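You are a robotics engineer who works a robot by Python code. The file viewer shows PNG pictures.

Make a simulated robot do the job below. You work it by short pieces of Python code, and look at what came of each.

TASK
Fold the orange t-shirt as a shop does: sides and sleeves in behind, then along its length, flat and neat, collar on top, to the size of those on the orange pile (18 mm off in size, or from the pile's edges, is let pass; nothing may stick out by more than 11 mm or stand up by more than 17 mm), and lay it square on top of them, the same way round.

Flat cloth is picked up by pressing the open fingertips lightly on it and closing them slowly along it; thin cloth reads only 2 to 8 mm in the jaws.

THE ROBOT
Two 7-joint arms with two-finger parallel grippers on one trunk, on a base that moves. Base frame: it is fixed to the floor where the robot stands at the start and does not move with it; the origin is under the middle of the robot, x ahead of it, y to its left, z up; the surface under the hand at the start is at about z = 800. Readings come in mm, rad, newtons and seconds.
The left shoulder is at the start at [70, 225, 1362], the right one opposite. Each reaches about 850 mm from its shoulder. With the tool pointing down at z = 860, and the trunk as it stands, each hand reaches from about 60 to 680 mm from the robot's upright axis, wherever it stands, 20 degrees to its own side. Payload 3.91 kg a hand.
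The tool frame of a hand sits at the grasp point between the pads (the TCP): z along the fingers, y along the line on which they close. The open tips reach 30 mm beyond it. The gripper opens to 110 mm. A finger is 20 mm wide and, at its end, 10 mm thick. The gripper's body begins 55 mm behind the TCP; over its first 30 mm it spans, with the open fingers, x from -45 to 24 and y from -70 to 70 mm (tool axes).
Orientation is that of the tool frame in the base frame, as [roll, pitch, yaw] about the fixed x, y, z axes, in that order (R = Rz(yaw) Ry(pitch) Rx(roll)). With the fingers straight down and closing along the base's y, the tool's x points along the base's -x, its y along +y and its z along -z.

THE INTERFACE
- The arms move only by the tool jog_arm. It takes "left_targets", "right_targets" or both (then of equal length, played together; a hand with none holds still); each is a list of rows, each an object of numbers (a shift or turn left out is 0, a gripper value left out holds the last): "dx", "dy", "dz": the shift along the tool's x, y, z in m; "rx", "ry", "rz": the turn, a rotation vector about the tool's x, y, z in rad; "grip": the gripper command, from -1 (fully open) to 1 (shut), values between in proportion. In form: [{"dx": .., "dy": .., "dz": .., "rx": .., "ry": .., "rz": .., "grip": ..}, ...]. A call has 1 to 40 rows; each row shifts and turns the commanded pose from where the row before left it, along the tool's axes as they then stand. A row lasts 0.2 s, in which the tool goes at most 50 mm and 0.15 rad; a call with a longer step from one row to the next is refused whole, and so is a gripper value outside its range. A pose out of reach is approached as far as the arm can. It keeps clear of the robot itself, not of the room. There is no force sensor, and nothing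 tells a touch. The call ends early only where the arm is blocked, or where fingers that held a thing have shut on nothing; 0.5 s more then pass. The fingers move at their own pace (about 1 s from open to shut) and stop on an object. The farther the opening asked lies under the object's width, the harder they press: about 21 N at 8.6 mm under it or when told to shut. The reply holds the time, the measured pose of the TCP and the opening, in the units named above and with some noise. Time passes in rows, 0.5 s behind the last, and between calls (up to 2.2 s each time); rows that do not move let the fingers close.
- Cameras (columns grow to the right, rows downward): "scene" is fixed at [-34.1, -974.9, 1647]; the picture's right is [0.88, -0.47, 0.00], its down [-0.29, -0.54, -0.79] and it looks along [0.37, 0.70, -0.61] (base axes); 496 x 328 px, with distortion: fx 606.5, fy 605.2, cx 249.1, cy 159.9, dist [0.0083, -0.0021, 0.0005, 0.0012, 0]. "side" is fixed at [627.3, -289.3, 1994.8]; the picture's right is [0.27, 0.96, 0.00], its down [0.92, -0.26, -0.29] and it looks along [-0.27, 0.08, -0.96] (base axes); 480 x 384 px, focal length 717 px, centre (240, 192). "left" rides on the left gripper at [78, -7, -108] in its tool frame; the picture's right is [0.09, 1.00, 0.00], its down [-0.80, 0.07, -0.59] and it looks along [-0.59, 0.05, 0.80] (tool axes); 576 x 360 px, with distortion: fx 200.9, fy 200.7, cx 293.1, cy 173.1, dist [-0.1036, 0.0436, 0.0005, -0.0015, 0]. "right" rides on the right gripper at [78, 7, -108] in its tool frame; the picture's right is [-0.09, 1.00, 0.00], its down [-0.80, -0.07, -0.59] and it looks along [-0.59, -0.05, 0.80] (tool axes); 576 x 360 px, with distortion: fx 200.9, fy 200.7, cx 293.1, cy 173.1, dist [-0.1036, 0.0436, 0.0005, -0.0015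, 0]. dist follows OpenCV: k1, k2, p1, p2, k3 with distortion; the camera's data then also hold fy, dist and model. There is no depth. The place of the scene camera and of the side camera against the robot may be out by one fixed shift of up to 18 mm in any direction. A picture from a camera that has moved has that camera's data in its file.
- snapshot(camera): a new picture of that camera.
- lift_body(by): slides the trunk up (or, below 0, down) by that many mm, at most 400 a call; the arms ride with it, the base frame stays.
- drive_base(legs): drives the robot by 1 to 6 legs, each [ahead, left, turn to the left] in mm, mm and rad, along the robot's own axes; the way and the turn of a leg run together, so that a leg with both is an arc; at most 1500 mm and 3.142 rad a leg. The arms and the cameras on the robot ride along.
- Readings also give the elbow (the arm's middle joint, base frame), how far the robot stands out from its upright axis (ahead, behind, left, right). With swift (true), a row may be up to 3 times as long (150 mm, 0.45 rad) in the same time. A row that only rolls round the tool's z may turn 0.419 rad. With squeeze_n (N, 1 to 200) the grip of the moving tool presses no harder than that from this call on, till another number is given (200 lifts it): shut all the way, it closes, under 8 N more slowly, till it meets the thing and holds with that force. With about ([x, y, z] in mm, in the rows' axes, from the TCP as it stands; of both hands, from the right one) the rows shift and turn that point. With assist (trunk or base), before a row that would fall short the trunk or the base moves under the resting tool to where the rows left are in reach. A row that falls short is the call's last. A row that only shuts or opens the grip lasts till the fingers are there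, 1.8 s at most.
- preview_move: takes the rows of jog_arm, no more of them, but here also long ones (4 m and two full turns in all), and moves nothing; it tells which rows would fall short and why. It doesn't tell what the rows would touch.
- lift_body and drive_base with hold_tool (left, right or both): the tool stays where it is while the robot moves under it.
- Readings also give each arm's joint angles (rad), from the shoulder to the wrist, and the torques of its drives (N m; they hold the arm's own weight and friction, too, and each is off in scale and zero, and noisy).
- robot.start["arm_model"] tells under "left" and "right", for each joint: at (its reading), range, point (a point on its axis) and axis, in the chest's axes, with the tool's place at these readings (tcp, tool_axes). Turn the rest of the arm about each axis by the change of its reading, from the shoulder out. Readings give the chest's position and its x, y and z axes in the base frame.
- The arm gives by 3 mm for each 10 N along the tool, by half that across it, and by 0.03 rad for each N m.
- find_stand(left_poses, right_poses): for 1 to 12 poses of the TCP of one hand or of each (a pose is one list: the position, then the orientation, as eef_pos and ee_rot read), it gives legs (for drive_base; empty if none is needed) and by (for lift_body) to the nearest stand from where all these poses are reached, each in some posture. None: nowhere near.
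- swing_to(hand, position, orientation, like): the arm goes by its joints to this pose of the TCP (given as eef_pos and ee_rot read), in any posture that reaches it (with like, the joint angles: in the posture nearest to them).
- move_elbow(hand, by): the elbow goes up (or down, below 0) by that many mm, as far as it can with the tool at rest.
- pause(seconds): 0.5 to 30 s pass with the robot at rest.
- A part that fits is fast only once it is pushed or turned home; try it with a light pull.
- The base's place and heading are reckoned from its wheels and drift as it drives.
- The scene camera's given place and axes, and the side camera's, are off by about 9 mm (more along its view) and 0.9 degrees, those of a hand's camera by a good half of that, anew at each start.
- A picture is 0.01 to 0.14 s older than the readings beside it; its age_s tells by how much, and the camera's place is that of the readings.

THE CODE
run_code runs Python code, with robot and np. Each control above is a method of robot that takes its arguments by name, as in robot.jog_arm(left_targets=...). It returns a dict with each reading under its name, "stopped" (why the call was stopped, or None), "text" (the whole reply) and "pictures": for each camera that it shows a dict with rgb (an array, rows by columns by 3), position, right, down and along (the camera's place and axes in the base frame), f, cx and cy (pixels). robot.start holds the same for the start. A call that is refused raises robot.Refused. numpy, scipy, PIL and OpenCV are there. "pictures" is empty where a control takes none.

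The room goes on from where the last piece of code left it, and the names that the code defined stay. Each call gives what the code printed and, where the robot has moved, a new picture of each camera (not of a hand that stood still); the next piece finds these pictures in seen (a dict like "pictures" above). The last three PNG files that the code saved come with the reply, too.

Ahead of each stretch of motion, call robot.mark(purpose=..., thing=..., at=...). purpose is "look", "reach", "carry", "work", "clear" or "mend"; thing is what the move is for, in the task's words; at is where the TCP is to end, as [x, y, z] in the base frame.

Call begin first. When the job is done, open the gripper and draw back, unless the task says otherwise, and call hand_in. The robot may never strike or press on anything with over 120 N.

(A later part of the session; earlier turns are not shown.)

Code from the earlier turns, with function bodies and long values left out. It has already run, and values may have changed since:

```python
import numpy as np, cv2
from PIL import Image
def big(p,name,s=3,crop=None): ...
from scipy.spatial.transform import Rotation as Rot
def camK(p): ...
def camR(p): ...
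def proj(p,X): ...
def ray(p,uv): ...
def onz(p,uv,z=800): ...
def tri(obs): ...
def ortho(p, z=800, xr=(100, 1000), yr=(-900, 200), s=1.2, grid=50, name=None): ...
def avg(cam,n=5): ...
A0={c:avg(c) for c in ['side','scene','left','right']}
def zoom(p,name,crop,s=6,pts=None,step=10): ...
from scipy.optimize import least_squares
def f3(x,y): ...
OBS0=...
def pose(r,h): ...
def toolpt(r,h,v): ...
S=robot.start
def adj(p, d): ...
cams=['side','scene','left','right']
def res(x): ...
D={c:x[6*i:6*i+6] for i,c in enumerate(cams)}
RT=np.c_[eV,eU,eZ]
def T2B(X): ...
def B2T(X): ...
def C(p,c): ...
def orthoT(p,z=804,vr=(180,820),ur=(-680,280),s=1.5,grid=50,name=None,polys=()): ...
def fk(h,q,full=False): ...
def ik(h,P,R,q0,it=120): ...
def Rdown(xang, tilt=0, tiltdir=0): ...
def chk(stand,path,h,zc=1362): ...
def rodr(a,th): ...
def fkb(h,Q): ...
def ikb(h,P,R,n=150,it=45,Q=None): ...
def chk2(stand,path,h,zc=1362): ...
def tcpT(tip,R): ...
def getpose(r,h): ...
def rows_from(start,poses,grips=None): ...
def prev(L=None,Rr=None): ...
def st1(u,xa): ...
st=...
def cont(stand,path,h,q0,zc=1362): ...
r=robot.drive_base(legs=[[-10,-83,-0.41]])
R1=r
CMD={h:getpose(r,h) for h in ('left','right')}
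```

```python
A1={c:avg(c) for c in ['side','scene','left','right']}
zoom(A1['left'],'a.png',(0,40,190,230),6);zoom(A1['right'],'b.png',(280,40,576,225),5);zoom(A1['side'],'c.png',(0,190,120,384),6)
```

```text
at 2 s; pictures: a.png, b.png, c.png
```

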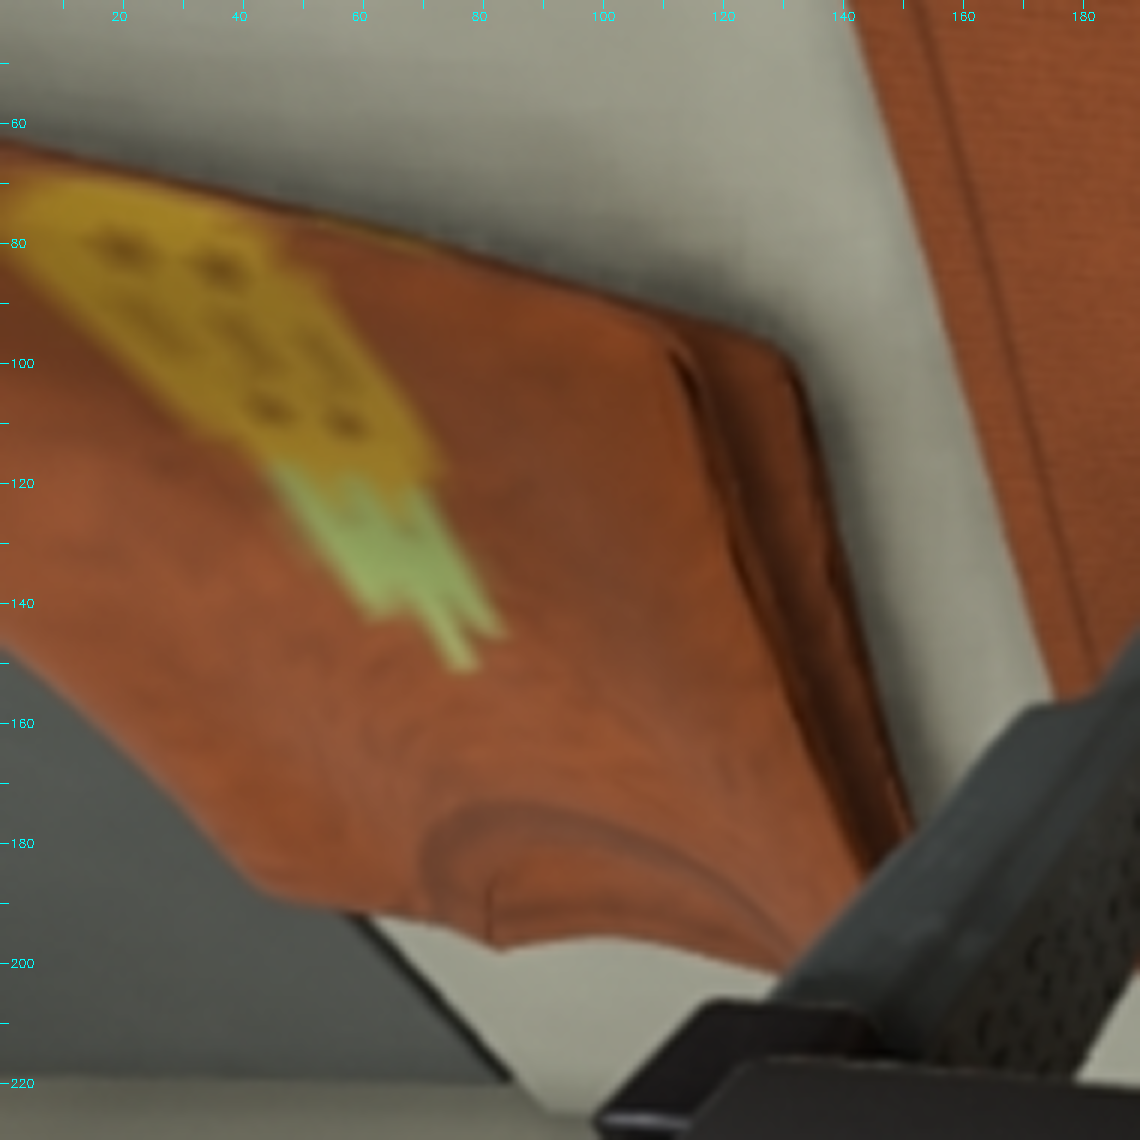

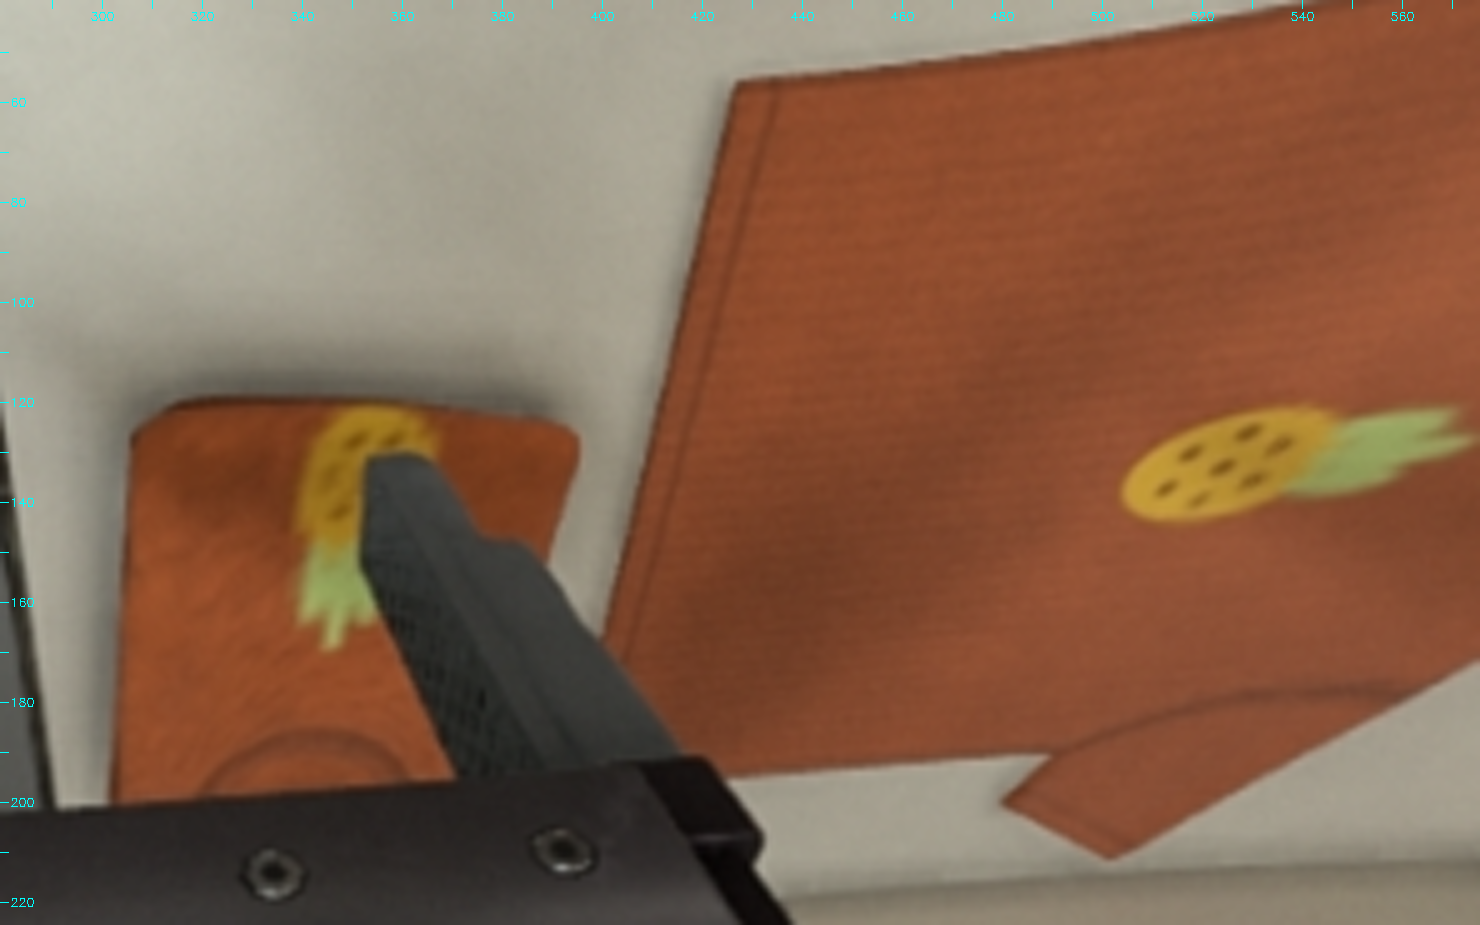

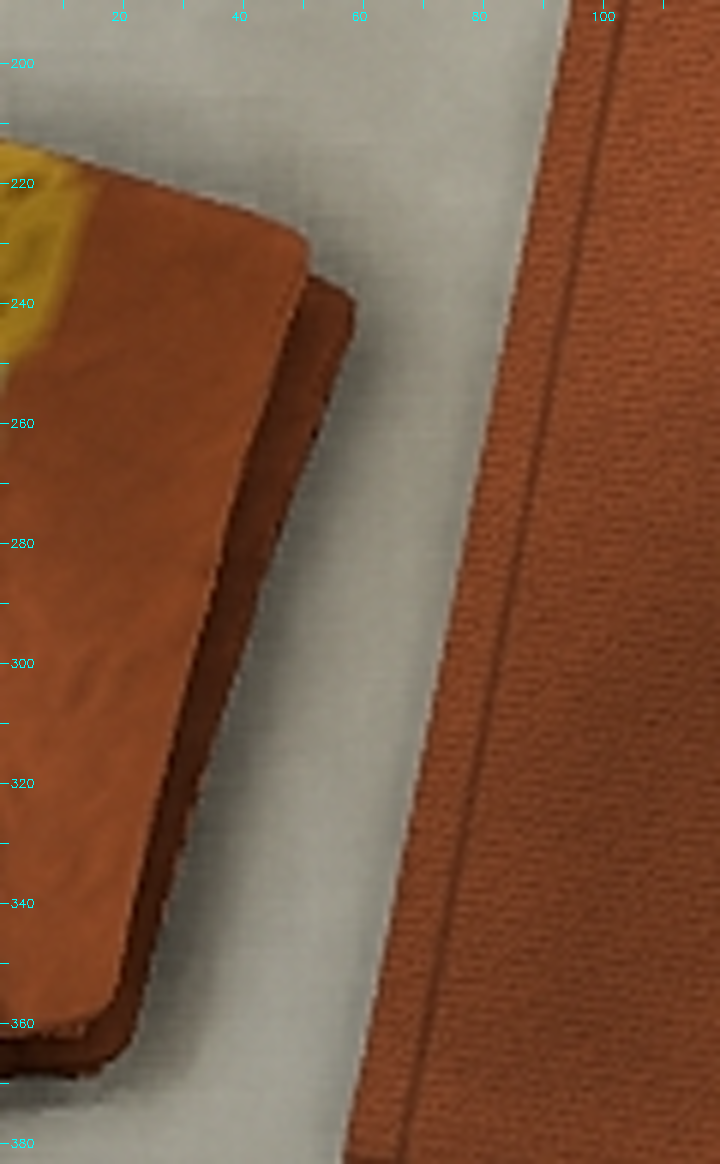

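```python
zoom(A1['left'],'a.png',(290,0,500,240),6);zoom(A1['scene'],'b.png',(240,150,440,328),6)
```

```text
at 2 s; pictures: a.png, b.png
```

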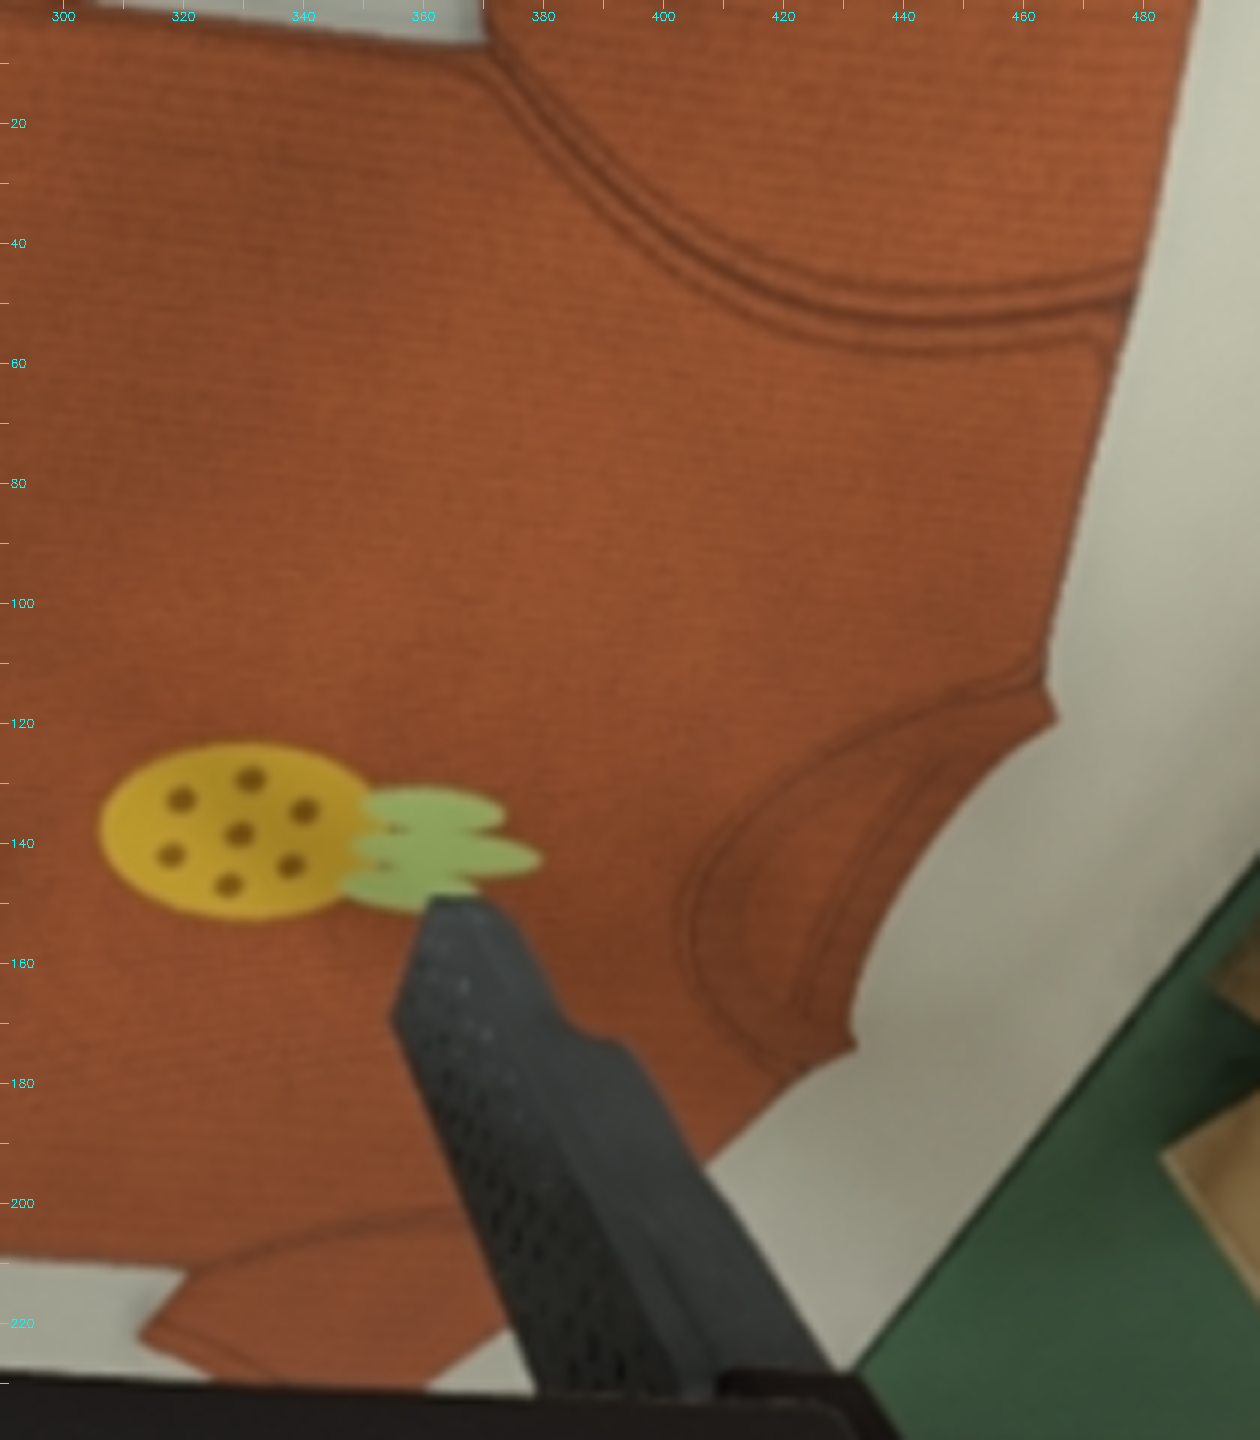

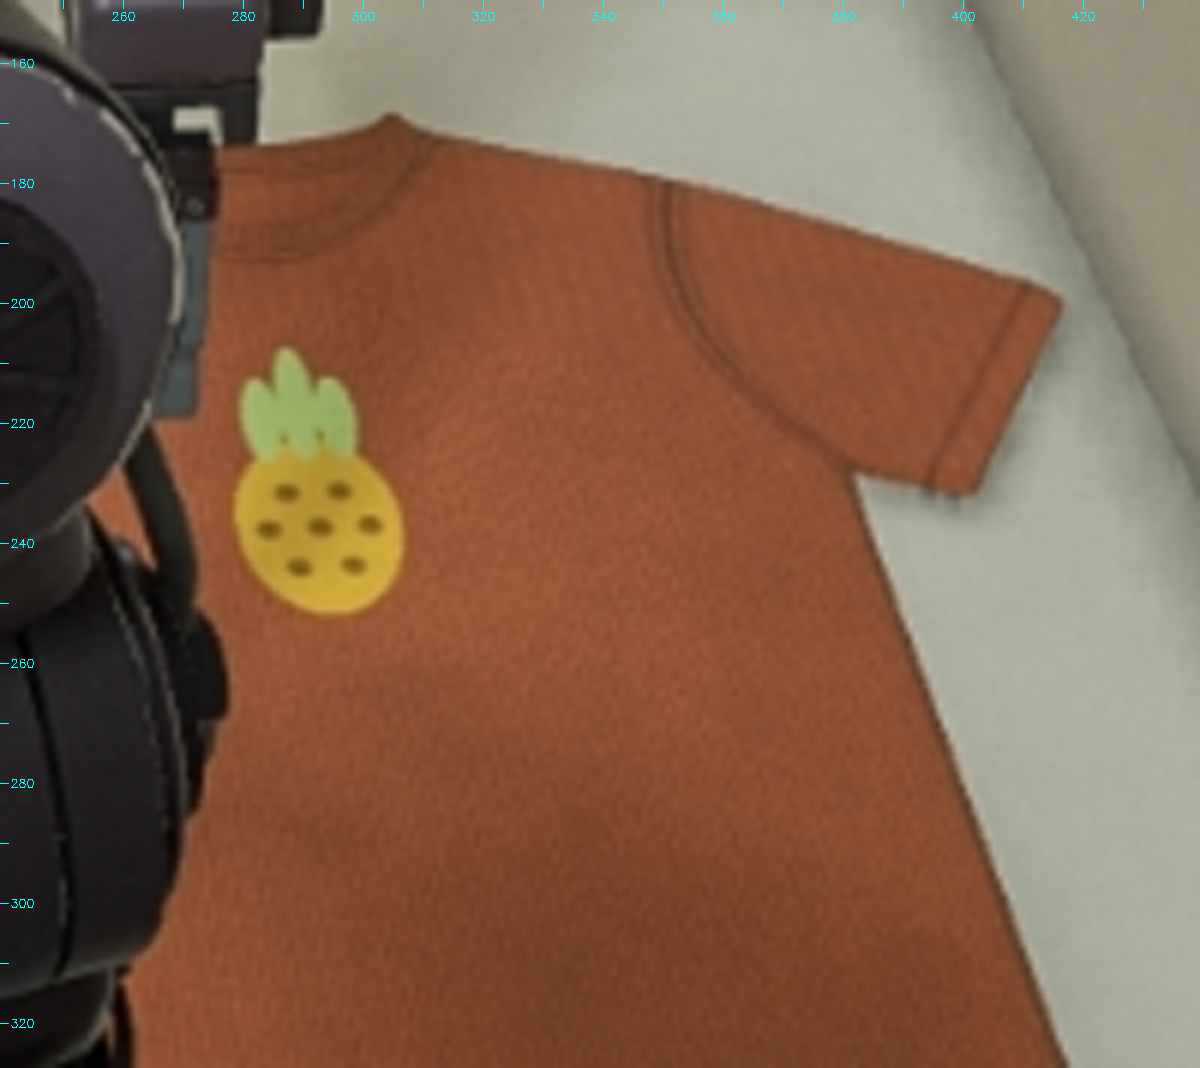

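```python
def zz(x0,y0,s): return lambda x,y: np.array([x0+(x+.5)/s-.5,y0+(y+.5)/s-.5])
l1=zz(290,0,6);l2=zz(0,40,6);r1=zz(280,40,5);s1=zz(240,150,6);r0=zz(130,0,7)
VIEWS=[ # camera, picture, stand, observations
('side',A0['side'],None,dict(OBS0['side'])),
('scene',A0['scene'],None,dict(OBS0['scene'],colF=s1(392,112),dot=s1(320,527),leaf=s1(286,346),armF=s1(853,473),slvF=s1(1063,301),cuffF=s1(976,493))),
('left',A0['left'],0,dict(OBS0['left'])),
('right',A0['right'],0,dict(OBS0['right'],hemF=r0(953,1083),Pd1=r0(555,69),Pd2=r0(623,100),Pd3=r0(531,243),Pd4=r0(593,269),Pleaf=r0(508,556),PcolR=r0(277,902),PcolL=r0(623,1018),PshR=r0(111,775))),
('left',A1['left'],1,dict(armN=l1(484,43),dot=l1(240,834),leaf=l1(543,859),colN=l1(1060,719),colF=l1(859,1048),armF=l1(188,1270),cuffF=l1(135,1337),Pd1=l2(124,249),Pd2=l2(218,268),Pd3=l2(270,409),Pd4=l2(345,424),Pleaf=l2(466,671),PcolR=l2(499,952),PshR=l2(268,896))),
('right',A1['right'],1,dict(hemN=r1(737,81),dot=r1(1222,467),armF=r1(1051,754),cuffF=r1(999,803),slvF=r1(1111,861),Pd1=r1(355,440),Pd2=r1(392,439),Pd3=r1(339,511),Pleaf=r1(331,649))),
]
for c,X,uv in [('left',[10,55,30],l1(430,896)),('left',[-10,55,30],l1(389,1018)),('left',[10,-55,30],f3(627,411)),('left',[-10,-55,30],f3(640,474)),
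  ('right',[10,-55,30],r0(577,1008)),('right',[-10,-55,30],r0(627,1142)),('right',[10,55,30],r1(367,457)),('right',[-10,55,30],r1(359,560))]:
    print(c,X,proj(A1[c],toolpt(R1,c,X))[0].round(1),proj(C(A1[c],c),toolpt(R1,c,X))[0].round(1),uv.round(1))
KN=[('side',0,toolpt(S,'right',[0,59,30]),f3(236,697),1.5),('side',0,toolpt(S,'left',[0,-59,30]),f3(1026,704),1.5),
('scene',0,toolpt(S,'left',[0,59,30]),f3(669,297),1.5),('scene',0,toolpt(S,'left',[0,-59,30]),f3(749,383),1.5),
('scene',0,toolpt(S,'right',[0,59,30]),f3(935,630),1.5),('scene',0,toolpt(S,'right',[0,-59,30]),f3(1089,799),1.5)]
def standmove(p,o):
    Rz=Rot.from_euler('z',o[2]).as_matrix();q=dict(p);q['position']=Rz@p['position']+[o[0],o[1],0]
    for k in('right','down','along'): q[k]=Rz@p[k]
    return q
def BA(VIEWS,KN,ref=1,ns=2,free=('cuff','P','slv')):
    names=sorted({n for v in VIEWS for n in v[3]})
    X0=[]
    for n in names:
        c,p,st,o=[v for v in VIEWS if n in v[3]][0];X0.append(onz(C(p,c),o[n],835 if n[0]=='P' else 804)[0])
    k=25+3*ns
    x0=np.r_[np.concatenate([D[c] for c in cams]),804,np.zeros(3*ns),np.ravel(X0)]
    def res(x,show=False):
        r=[];X=x[k:].reshape(-1,3);O=x[25:k].reshape(-1,3)
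        for i,c in enumerate(cams):
            sp,sr=(12,.010) if i<2 else (3,.006)
            r+=list(x[6*i:6*i+3]/sp)+list(x[6*i+3:6*i+6]/sr)
        for j in range(ns): r+=list(O[j]/([6,6,.01] if j!=ref else [.01,.01,1e-5]))
        for c,p,st,o in VIEWS:
            i=cams.index(c);q=adj(p,x[6*i:6*i+6])
            if st is not None: q=standmove(q,O[st])
            e=proj(q,X[[names.index(n) for n in o]])-np.array(list(o.values()))
            if show: print(c,st,{n:tuple(a.round(1).tolist()) for n,a in zip(o,e) if np.abs(a).max()>.7})
            r+=list(e.ravel()/.5)
        for c,st,P,uv,sg in KN:
            i=cams.index(c);P=Rot.from_euler('z',O[st][2]).apply(P)+[*O[st][:2],0]
            r+=list((proj(adj(A0[c],x[6*i:6*i+6]),P)[0]-uv)/sg)
        for n,P in zip(names,X):
            r.append((P[2]-x[24])/(100 if n[0]=='P' else 4 if n.startswith(free) else .7))
        return np.array(r)
    s=least_squares(res,x0,x_scale='jac',loss='soft_l1',f_scale=2);x=s.x;res(x,True)
    sd=np.sqrt(np.diag(np.linalg.inv(s.jac.T@s.jac)))
    print('cost',s.cost,'z',x[24].round(1),sd[24].round(1),'stands',x[25:k].round(3))
    for i,c in enumerate(cams): D[c]=x[6*i:6*i+6];print(c,D[c].round(3))
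    W={n:B2T(P) for n,P in zip(names,x[k:].reshape(-1,3))}
    for j,n in enumerate(names): print(n,W[n].round(1),sd[k+3*j:k+3*j+3].round(1))
    return W,x[24],x[25:k].reshape(-1,3)
W,Z0,OFF=BA(VIEWS,KN)
```

```text
left [10, 55, 30] [365.1 142.3] [362.  144.3] [361.2 148.9]
left [-10, 55, 30] [358.2 163.5] [355.3 165.6] [354.4 169.2]
left [10, -55, 30] [222.3 130.8] [216.9 133.6] [208.7 136.7]
left [-10, -55, 30] [225.1 153.4] [220.2 156.5] [213.  157.7]
right [10, -55, 30] [220.7 142.3] [217.2 144. ] [212.  143.6]
right [-10, -55, 30] [227.7 163.4] [224.4 164.7] [219.1 162.7]
right [10, 55, 30] [363.6 130.9] [356.5 131.5] [353. 131.]
right [-10, 55, 30] [360.9 153.6] [354.4 153.6] [351.4 151.6]
side None {}
scene None {}
left 0 {}
right 0 {}
left 1 {}
right 1 {}
cost 21.576755545696173 z 806.8 2.7 stands [-0.836  2.587  0.005  0.    -0.    -0.   ]
side [ 6.3780e+00 -5.5010e+00  1.2773e+01  1.0000e-02  1.3000e-02 -3.0000e-03]
scene [ 6.4700e-01 -4.2380e+00  1.0458e+01 -1.4000e-02 -3.0000e-03  1.2000e-02]
left [ 3.006e+00 -4.183e+00  2.897e+00  4.000e-03  2.000e-03 -1.000e-03]
right [ 5.096e+00  2.317e+00 -6.718e+00 -6.000e-03  1.000e-03 -9.000e-03]
PcolL [ 709.3 -427.4  806.8] [ 49.1  46.4 100. ]
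PcolR [ 686.5 -529.   829.4] [2.8 3.4 3.7]
Pd1 [ 457.7 -462.3  839.5] [1.9 1.8 2.8]
Pd2 [ 458.6 -447.3  840.2] [1.9 1.8 2.8]
Pd3 [ 492.  -466.1  835.4] [2.  1.8 2.9]
Pd4 [ 493.2 -451.4  836.2] [2.  2.1 3.1]
Pleaf [ 563.7 -465.4  836.2] [2.2 2.  2.9]
PshR [ 655.1 -570.   838.3] [2.6 3.4 3.6]
armF [700.  -25.1 806.7] [3.4 2.4 2.8]
armN [336.4 -24.7 806.8] [2.  2.6 2.8]
colF [576.  182.4 806.4] [3.2 3.2 2.8]
colN [460.8 182.2 806.4] [2.8 3.3 2.8]
cuffF [737.7 -38.9 808.2] [3.6 2.4 3.1]
cuffN [300.4 -39.7 808.7] [2.  2.7 3. ]
dot [519.1 -41.1 807.1] [2.4 2.3 2.7]
hemF [ 700.1 -316.7  806.8] [3.2 2.3 2.8]
hemN [ 338.4 -317.6  806.7] [1.9 1.9 2.8]
leaf [518.2  48.7 807. ] [2.6 2.6 2.7]
slvF [795.9  56.3 809. ] [5.4 3.8 4.2]
slvN [238.6  59.4 807.1] [2.2 3.3 3.3]
at 2 s; pictures: none, as the robot has not moved
```

```python
FT=[('left',[9.5,55,30],l1(430,896)),('left',[-9.5,55,30],l1(389,1018)),('left',[9.5,-55,30],f3(627,411)),('left',[-9.5,-55,30],f3(640,474)),
  ('right',[9.5,-55,30],r0(577,1008)),('right',[-9.5,-55,30],r0(627,1142)),('right',[9.5,55,30],r1(367,457)),('right',[-9.5,55,30],r1(359,560))]
def BA(VIEWS,KN,ref=1,ns=2,free=('cuff','P','slv'),zfix=None):
    names=sorted({n for v in VIEWS for n in v[3]})
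    X0=[]
    for n in names:
        c,p,st,o=[v for v in VIEWS if n in v[3]][0];X0.append(onz(C(p,c),o[n],835 if n[0]=='P' else 804)[0])
    k=25+3*ns
    x0=np.r_[np.concatenate([D[c] for c in cams]),804,np.zeros(3*ns),np.ravel(X0)]
    def res(x,show=False):
        r=[];X=x[k:].reshape(-1,3);O=x[25:k].reshape(-1,3)
        for i,c in enumerate(cams):
            sp,sr=(12,.010) if i<2 else (4,.007)
            r+=list(x[6*i:6*i+3]/sp)+list(x[6*i+3:6*i+6]/sr)
        for j in range(ns): r+=list(O[j]/([6,6,.01] if j!=ref else [.01,.01,1e-5]))
        for c,p,st,o in VIEWS:
            i=cams.index(c);q=adj(p,x[6*i:6*i+6])
            if st is not None: q=standmove(q,O[st])
            e=proj(q,X[[names.index(n) for n in o]])-np.array(list(o.values()))
            if show: print(c,st,{n:tuple(a.round(1).tolist()) for n,a in zip(o,e) if np.abs(a).max()>.7})
            r+=list(e.ravel()/.5)
        for c,st,P,uv,sg in KN:
            i=cams.index(c);P=Rot.from_euler('z',O[st][2]).apply(P)+[*O[st][:2],0]
            r+=list((proj(adj(A0[c],x[6*i:6*i+6]),P)[0]-uv)/sg)
        for c,P,uv in FT:
            i=cams.index(c);e=proj(adj(A1[c],x[6*i:6*i+6]),toolpt(R1,c,P))[0]-uv;r+=list(e/.8)
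            if show: print(e.round(1),end='')
        for n,P in zip(names,X):
            r.append((P[2]-(835 if n[0]=='P' else x[24]))/(20 if n[0]=='P' else 4 if n.startswith(free) else .7))
        if zfix: r.append((x[24]-zfix[0])/zfix[1])
        return np.array(r)
    s=least_squares(res,x0,x_scale='jac',loss='soft_l1',f_scale=2);x=s.x;res(x,True)
    sd=np.sqrt(np.diag(np.linalg.inv(s.jac.T@s.jac)))
    print('\ncost',s.cost,'z',x[24].round(1),sd[24].round(1),'stands',x[25:k].round(3))
    for i,c in enumerate(cams): D[c]=x[6*i:6*i+6];print(c,D[c].round(3))
    W={n:B2T(P) for n,P in zip(names,x[k:].reshape(-1,3))}
    for j,n in enumerate(names): print(n,W[n].round(1),sd[k+3*j:k+3*j+3].round(1))
    return W,x[24],x[25:k].reshape(-1,3)
np.set_printoptions(suppress=True,linewidth=160)
W,Z0,OFF=BA(VIEWS,KN)
zt=W['Pleaf'][2]
ims=[orthoT(q,z=zt,vr=(400,740),ur=(-620,-330),s=2.4,grid=20) for q in (standmove(C(A0['right'],'right'),OFF[0]),C(A1['right'],'right'),C(A1['left'],'left'),C(A1['side'],'side'))]
Image.fromarray(np.hstack(ims[:2])).save('a.png');Image.fromarray(np.hstack(ims[2:])).save('b.png')
```

```text
side None {}
scene None {}
left 0 {}
right 0 {}
left 1 {}
right 1 {}
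[-0.4 -0.6][-0.3 -0.2][ 0.7 -0.2][0.2 1. ][ 0.1 -0.4][0.2 0.4][-0.1 -0.4][-0.2  0.6]
cost 25.056710554777226 z 800.5 1.2 stands [ 0.124  2.044  0.005  0.    -0.    -0.   ]
side [-0.115 -9.767 13.634  0.017  0.005 -0.001]
scene [ 2.071 -6.082 12.435 -0.011 -0.003  0.014]
left [ 6.72  -6.224  8.63   0.006  0.002  0.001]
right [ 7.554  1.595 -1.364 -0.007  0.    -0.008]
PcolL [ 691.2 -416.6  835. ] [10.   9.4 20. ]
PcolR [ 689.8 -526.   824.2] [1.9 2.7 2.8]
Pd1 [ 460.6 -459.8  833.4] [1.1 0.9 1.4]
Pd2 [ 461.4 -444.8  834.2] [1.1 0.9 1.3]
Pd3 [ 494.9 -463.5  829.4] [1.1 1.  1.4]
Pd4 [ 496.2 -448.8  830.2] [1.1 1.4 1.8]
Pleaf [ 566.9 -462.7  830.4] [1.3 1.1 1.6]
PshR [ 658.5 -567.1  833. ] [1.7 2.7 2.7]
armF [703.2 -20.8 800.4] [2.1 1.3 1.4]
armN [338.2 -21.2 800.6] [1.  1.  1.3]
colF [578.3 187.  800. ] [1.6 1.5 1.3]
colN [462.6 186.5 800. ] [1.4 1.4 1.3]
cuffF [741.1 -34.5 801.8] [2.3 1.4 2. ]
cuffN [302.  -36.3 802.7] [1.3 1.4 2.1]
dot [521.5 -37.4 800.9] [1.2 1.  1.2]
hemF [ 703.6 -313.4  800.5] [2.2 1.6 1.4]
hemN [ 340.8 -314.7  800.5] [1.1 1.1 1.3]
leaf [520.4  52.6 800.8] [1.3 1.1 1.2]
slvF [799.7  61.4 802.3] [4.4 3.1 3.4]
slvN [239.8  63.1 800.8] [1.4 1.6 2.2]
at 2 s; pictures: a.png, b.png
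```

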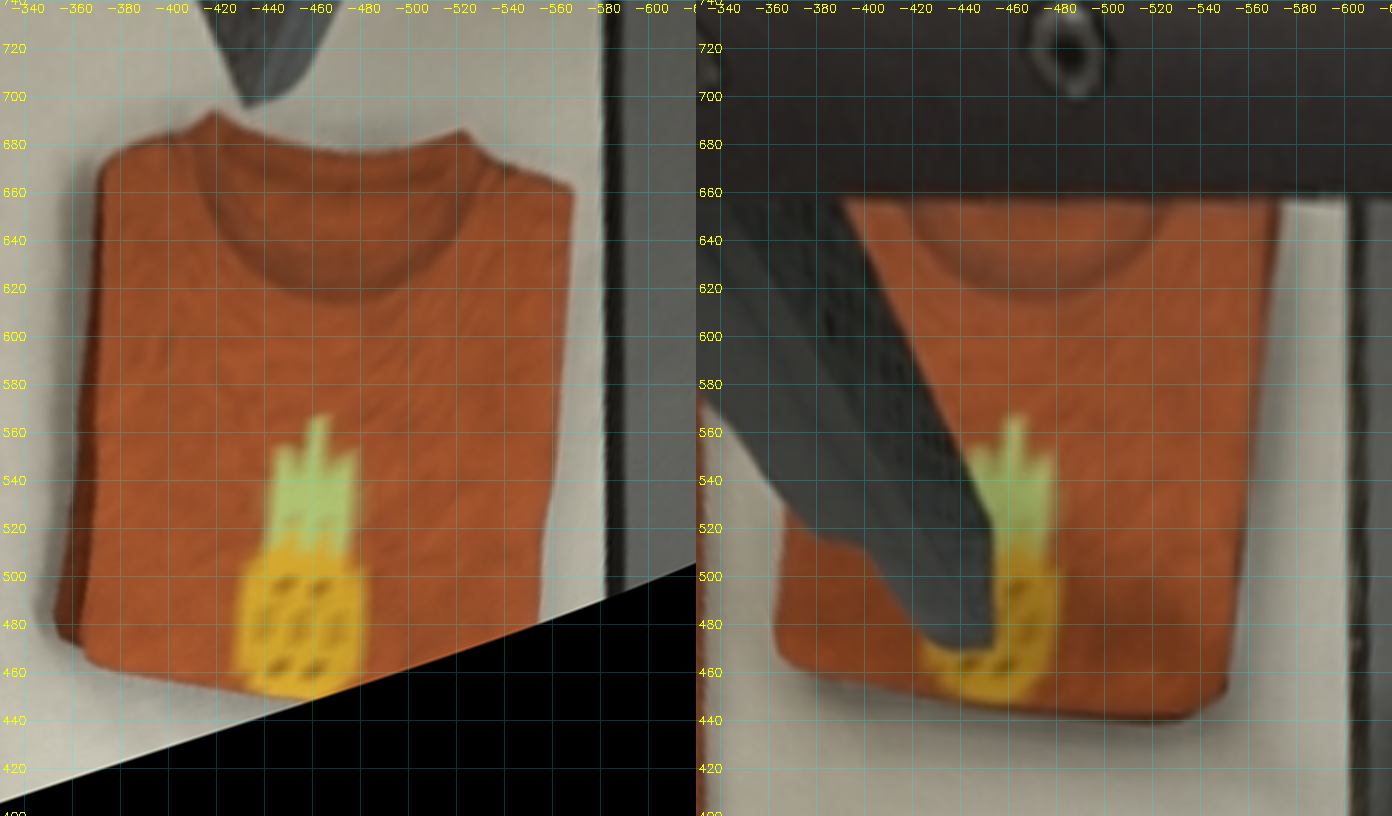

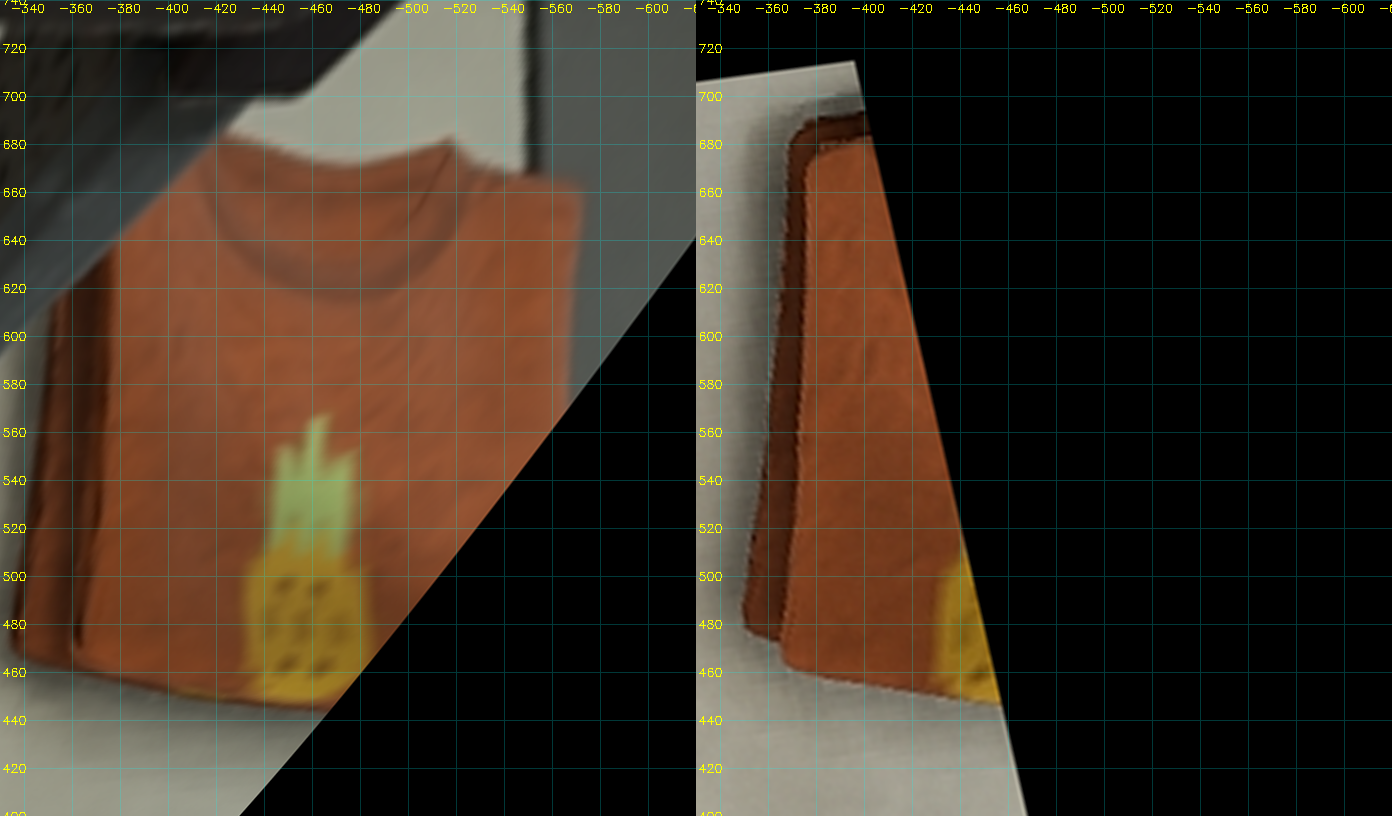

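```python
UL,UR,VF=139,-299,422
def st1(u,xa):
    return [([VF,u,850],Rdown(xa)),([VF,u,800],Rdown(xa)),([440,u,900],Rdown(xa)),([450,u,1000],Rdown(xa)),([440,u,1100],Rdown(xa)),([420,u,1180],Rdown(xa)),([380,u,1175],Rdown(xa)),([600,u,985],Rdown(xa)),([500,u,900],Rdown(xa,20)),([410,u,812],Rdown(xa,40))]
print('A');prev(st1(UL,90),st1(UR,270))
print('B');prev([([430,60,900],Rdown(180))]+st1(UL,90))
print('C');prev(st1(UL,269))
```

```text
A
left hand would fall short: row 1, 2, 3, 4, 5, 6, 7, 8, 9, 10 (row 1: the arm would meet the robot's body; short by 284.0 mm and 1.571 rad; another posture of the arm reaches the last pose; with assist the robot looks for a place from which the rows are in reach)
B
left hand would fall short: row 2, 3, 4, 5, 6, 7, 8, 9, 10, 11 (row 2: the arm would meet the robot's body; short by 94.0 mm and 1.571 rad; another posture of the arm reaches the last pose; with assist the robot looks for a place from which the rows are in reach)
C
left hand would fall short: row 4, 5, 6, 7, 8 (row 4: joint 6 at its end (1 is at the shoulder); short by 22.0 mm and 0.0 rad; another posture of the arm reaches the last pose; with assist the robot looks for a place from which the rows are in reach)
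at 2 s; pictures: scene, side
```

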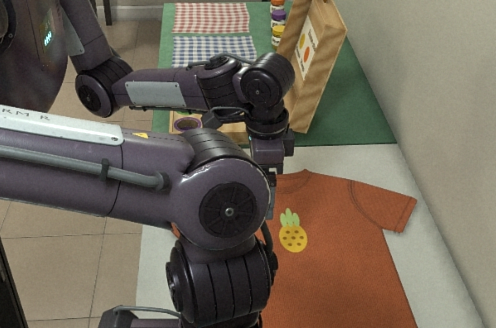

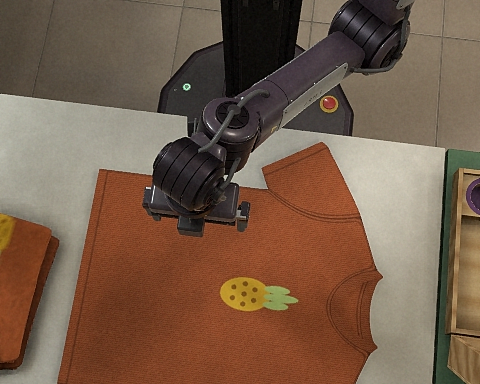

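```python
def chestT(r):
    c=B2T(r['chest position']);A=RT.T@np.array(r['chest axes']).T
    return c,A
print(R1['chest axes'],R1['robot x, y, heading'])
def chest(r):
    A=np.array(r['chest axes'],float)
    best=None
    for M in (A,A.T):
        c=np.array(r['chest position']);p,_=fk('left',r['left_joint angles']);e=np.linalg.norm(c+M@p-r['left_eef_pos'])
        if best is None or e<best[0]: best=(e,B2T(c),RT.T@M)
    return best
e,cc,CA=chest(R1);print(e,cc)
def sols(h,tip,R,r,n=300):
    e,cc,CA=chest(r)
    Q,m,el=ikb(h,CA.T@(tcpT(tip,R)-cc),CA.T@R,n=n)
    return Q,m,el@CA.T+cc
Q,m,el=sols('left',[VF,UL,880],Rdown(90),R1)
o=np.argsort(el[:,2])
for i in o[::4]: print(Q[i].round(2),m[i].round(2),el[i].round())
def swingpath(h,q0,q1,r):
    e,cc,CA=chest(r)
    for t in np.linspace(0,1,9):
        p,R,pts,_=fk(h,(1-t)*np.array(q0)+t*np.array(q1),True)
        print(round(t,2),'tip',(CA@(p+30*R[:,2])+cc).round(),'z',(CA@R[:,2]).round(2),'elbow',(CA@pts[3]+cc).round(),'wrist',(CA@pts[5]+cc).round())
```

```text
[[0.9183, -0.3959, -0.0037], [0.396, 0.9183, 0.0004], [0.0033, -0.0018, 1.0]] [-27.0, -79.4, -0.408]
4.526886874005566 [  11.48535444  -81.58704942 1361.7       ]
[-0.11  0.01 -0.03  1.84  0.02 -1.73 -1.56] 0.27 [  64.  149. 1061.]
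[-0.09  0.07 -0.14  1.84  0.34 -1.74 -1.77] 0.27 [  68.  165. 1061.]
[-0.08  0.1  -0.19  1.83  0.5  -1.75 -1.87] 0.26 [  73.  174. 1062.]
[-0.05  0.15 -0.26  1.81  0.7  -1.77 -2.  ] 0.24 [  81.  185. 1063.]
[-0.03  0.17 -0.3   1.79  0.81 -1.78 -2.07] 0.23 [  86.  191. 1064.]
[-0.01  0.19 -0.34  1.78  0.93 -1.79 -2.15] 0.21 [  93.  197. 1065.]
[ 0.04  0.24 -0.42  1.74  1.13 -1.83 -2.27] 0.18 [ 106.  210. 1069.]
[ 0.1  -0.31  0.47  1.7  -1.36 -1.9  -0.69] 0.09 [ 122.   64. 1076.]
[ 0.13 -0.35  0.54  1.67 -1.47 -1.94 -0.64] 0.0 [ 132.   54. 1081.]
[ 0.13 -0.35  0.54  1.67 -1.47 -1.94 -0.64] 0.0 [ 132.   54. 1081.]
[ 0.15  0.34 -0.59  1.67  1.47 -1.94 -2.46] 0.0 [ 136.  237. 1081.]
[ 0.15  0.34 -0.59  1.67  1.47 -1.94 -2.46] 0.0 [ 136.  237. 1081.]
[ 0.15  0.34 -0.59  1.67  1.47 -1.94 -2.46] 0.0 [ 136.  237. 1081.]
[ 0.7   0.8  -1.04  1.67 -1.47 -0.58  0.68] 0.0 [ 228.  349. 1198.]
[ 0.71  0.8  -1.04  1.67 -1.47 -0.58  0.68] 0.0 [ 228.  350. 1198.]
[ 0.71  0.8  -1.04  1.67 -1.47 -0.58  0.68] 0.0 [ 228.  350. 1198.]
[ 0.71  0.8  -1.04  1.67 -1.47 -0.58  0.69] 0.0 [ 228.  350. 1199.]
[ 0.72  0.8  -1.06  1.68 -1.46 -0.57  0.69] 0.01 [ 229.  350. 1201.]
[ 1.06  0.86 -1.53  1.72 -1.26 -0.38  0.79] 0.21 [ 261.  361. 1258.]
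[ 1.22  0.85 -1.75  1.74 -1.17 -0.3   0.85] 0.3 [ 275.  359. 1285.]
[ 1.31  0.83 -1.86  1.75 -1.12 -0.26  0.88] 0.35 [ 283.  357. 1299.]
[ 1.41  0.81 -2.    1.76 -1.05 -0.21  0.92] 0.42 [ 293.  351. 1316.]
[ 1.53  0.75 -2.17  1.77 -0.96 -0.15  0.98] 0.39 [ 305.  341. 1340.]
[ 1.67  0.66 -2.38  1.79 -0.82 -0.08  1.06] 0.18 [ 321.  322. 1370.]
[ 1.74  0.6  -2.5   1.8  -0.73 -0.04  1.12] 0.07 [ 330.  306. 1388.]
[ 1.78  0.55 -2.57  1.81 -0.67 -0.01  1.16] 0.0 [ 336.  295. 1398.]
at 2 s; pictures: none, as the robot has not moved
```

```python
qlike=[1.31,.83,-1.86,1.75,-1.12,-.26,.88]
swingpath('left',R1['left_joint angles'],qlike,R1)
```

```text
0.0 tip [ 446. -109.  981.] z [-0. -0. -1.] elbow [ 175.   95. 1082.] wrist [ 447. -108. 1201.]
0.12 tip [ 508. -118. 1004.] z [ 0.34  0.05 -0.94] elbow [ 209.  128. 1092.] wrist [ 433. -129. 1210.]
0.25 tip [ 546. -138. 1022.] z [ 0.58 -0.01 -0.82] elbow [ 241.  163. 1110.] wrist [ 419. -136. 1202.]
0.38 tip [ 560. -154. 1022.] z [ 0.68 -0.12 -0.72] elbow [ 267.  197. 1134.] wrist [ 410. -127. 1181.]
0.5 tip [ 556. -151.  999.] z [ 0.67 -0.23 -0.7 ] elbow [ 287.  232. 1164.] wrist [ 408. -101. 1154.]
0.62 tip [ 539. -117.  960.] z [ 0.58 -0.27 -0.77] elbow [ 299.  265. 1197.] wrist [ 412.  -58. 1129.]
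0.75 tip [514. -52. 919.] z [ 0.43 -0.23 -0.87] elbow [ 303.  298. 1232.] wrist [ 419.   -1. 1111.]
0.88 tip [476.  39. 890.] z [ 0.24 -0.12 -0.96] elbow [ 298.  328. 1267.] wrist [ 424.   66. 1102.]
1.0 tip [424. 137. 883.] z [ 0. -0. -1.] elbow [ 284.  356. 1299.] wrist [ 423.  137. 1103.]
at 2 s; pictures: none, as the robot has not moved
```

```python
def eul(R): return Rot.from_matrix(RT@R).as_euler('xyz').tolist()
robot.mark(purpose='reach',thing='orange t-shirt, shoulder on the near fold line',at=T2B([VF,UL,830]).tolist())
r=robot.swing_to(hand='left',position=T2B([VF,UL,910]).tolist(),orientation=eul(Rdown(90)),like=qlike)
print(r['text']);R2=r
CMD['left']=(np.array([VF,UL,880.]),Rdown(90))
print(getpose(r,'left'))
prev(st1(UL,90),st1(UR,270));
```

```text
clock: 5.2
left_eef_pos: [442.4, -40.8, 909.9]
left_ee_rot: [-3.138, -0.002, 1.161]
left_grip_width: 109.9
left_joint angles: [1.332, 0.841, -1.899, 1.761, -1.098, -0.248, 0.883]
left_joint torques: [21.35, 1.31, 6.69, 1.36, -0.1, -0.2, 0.05]
left_elbow: [400.0, 213.0, 1305.0]
right_eef_pos: [101.6, -677.7, 1102.6]
right_ee_rot: [3.138, -0.003, 2.733]
right_grip_width: 109.9
right_joint angles: [0.094, 1.936, -0.382, 1.881, -1.194, 0.264, 1.845]
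right_joint torques: [5.85, 15.06, 6.68, -3.22, 0.07, 0.05, -0.01]
right_elbow: [-155.0, -575.0, 1463.0]
trunk travel left (down, up): [-857.0, 83.0]
robot x, y, heading: [-27.1, -79.7, -0.41]
stands out: [490.0, 260.0, 510.0, 580.0]
chest position: [-23.0, -80.1, 1361.4]
chest axes: [[0.918, -0.3966, -0.0032], [0.3966, 0.918, 0.001], [0.0026, -0.0022, 1.0]]
(array([421.86853819, 139.05049825, 879.90025361]), array([[-0.00035605,  0.99999348, -0.00359336],
       [ 0.99999794,  0.00036323,  0.00199871],
       [ 0.002     , -0.00359264, -0.99999155]]))
every row is in reach
at 5 s; pictures: scene, left, side
```

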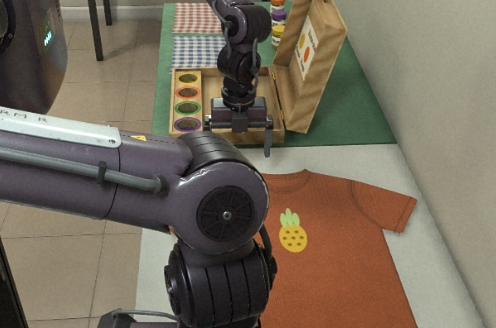

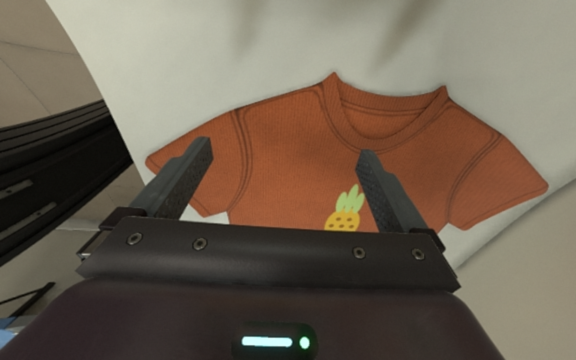

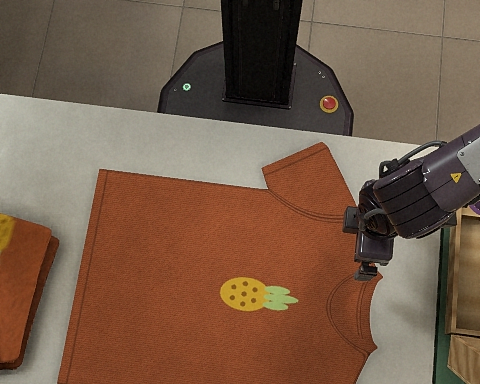

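```python
A2={c:avg(c) for c in ['left']}
zoom(A2['left'],'a.png',(220,55,480,240),6)
orthoT(C(A2['left'],'left'),z=800.5,vr=(220,820),ur=(-80,220),s=2.5,grid=20,name='b.png');
```

```text
at 5 s; pictures: a.png, b.png
```

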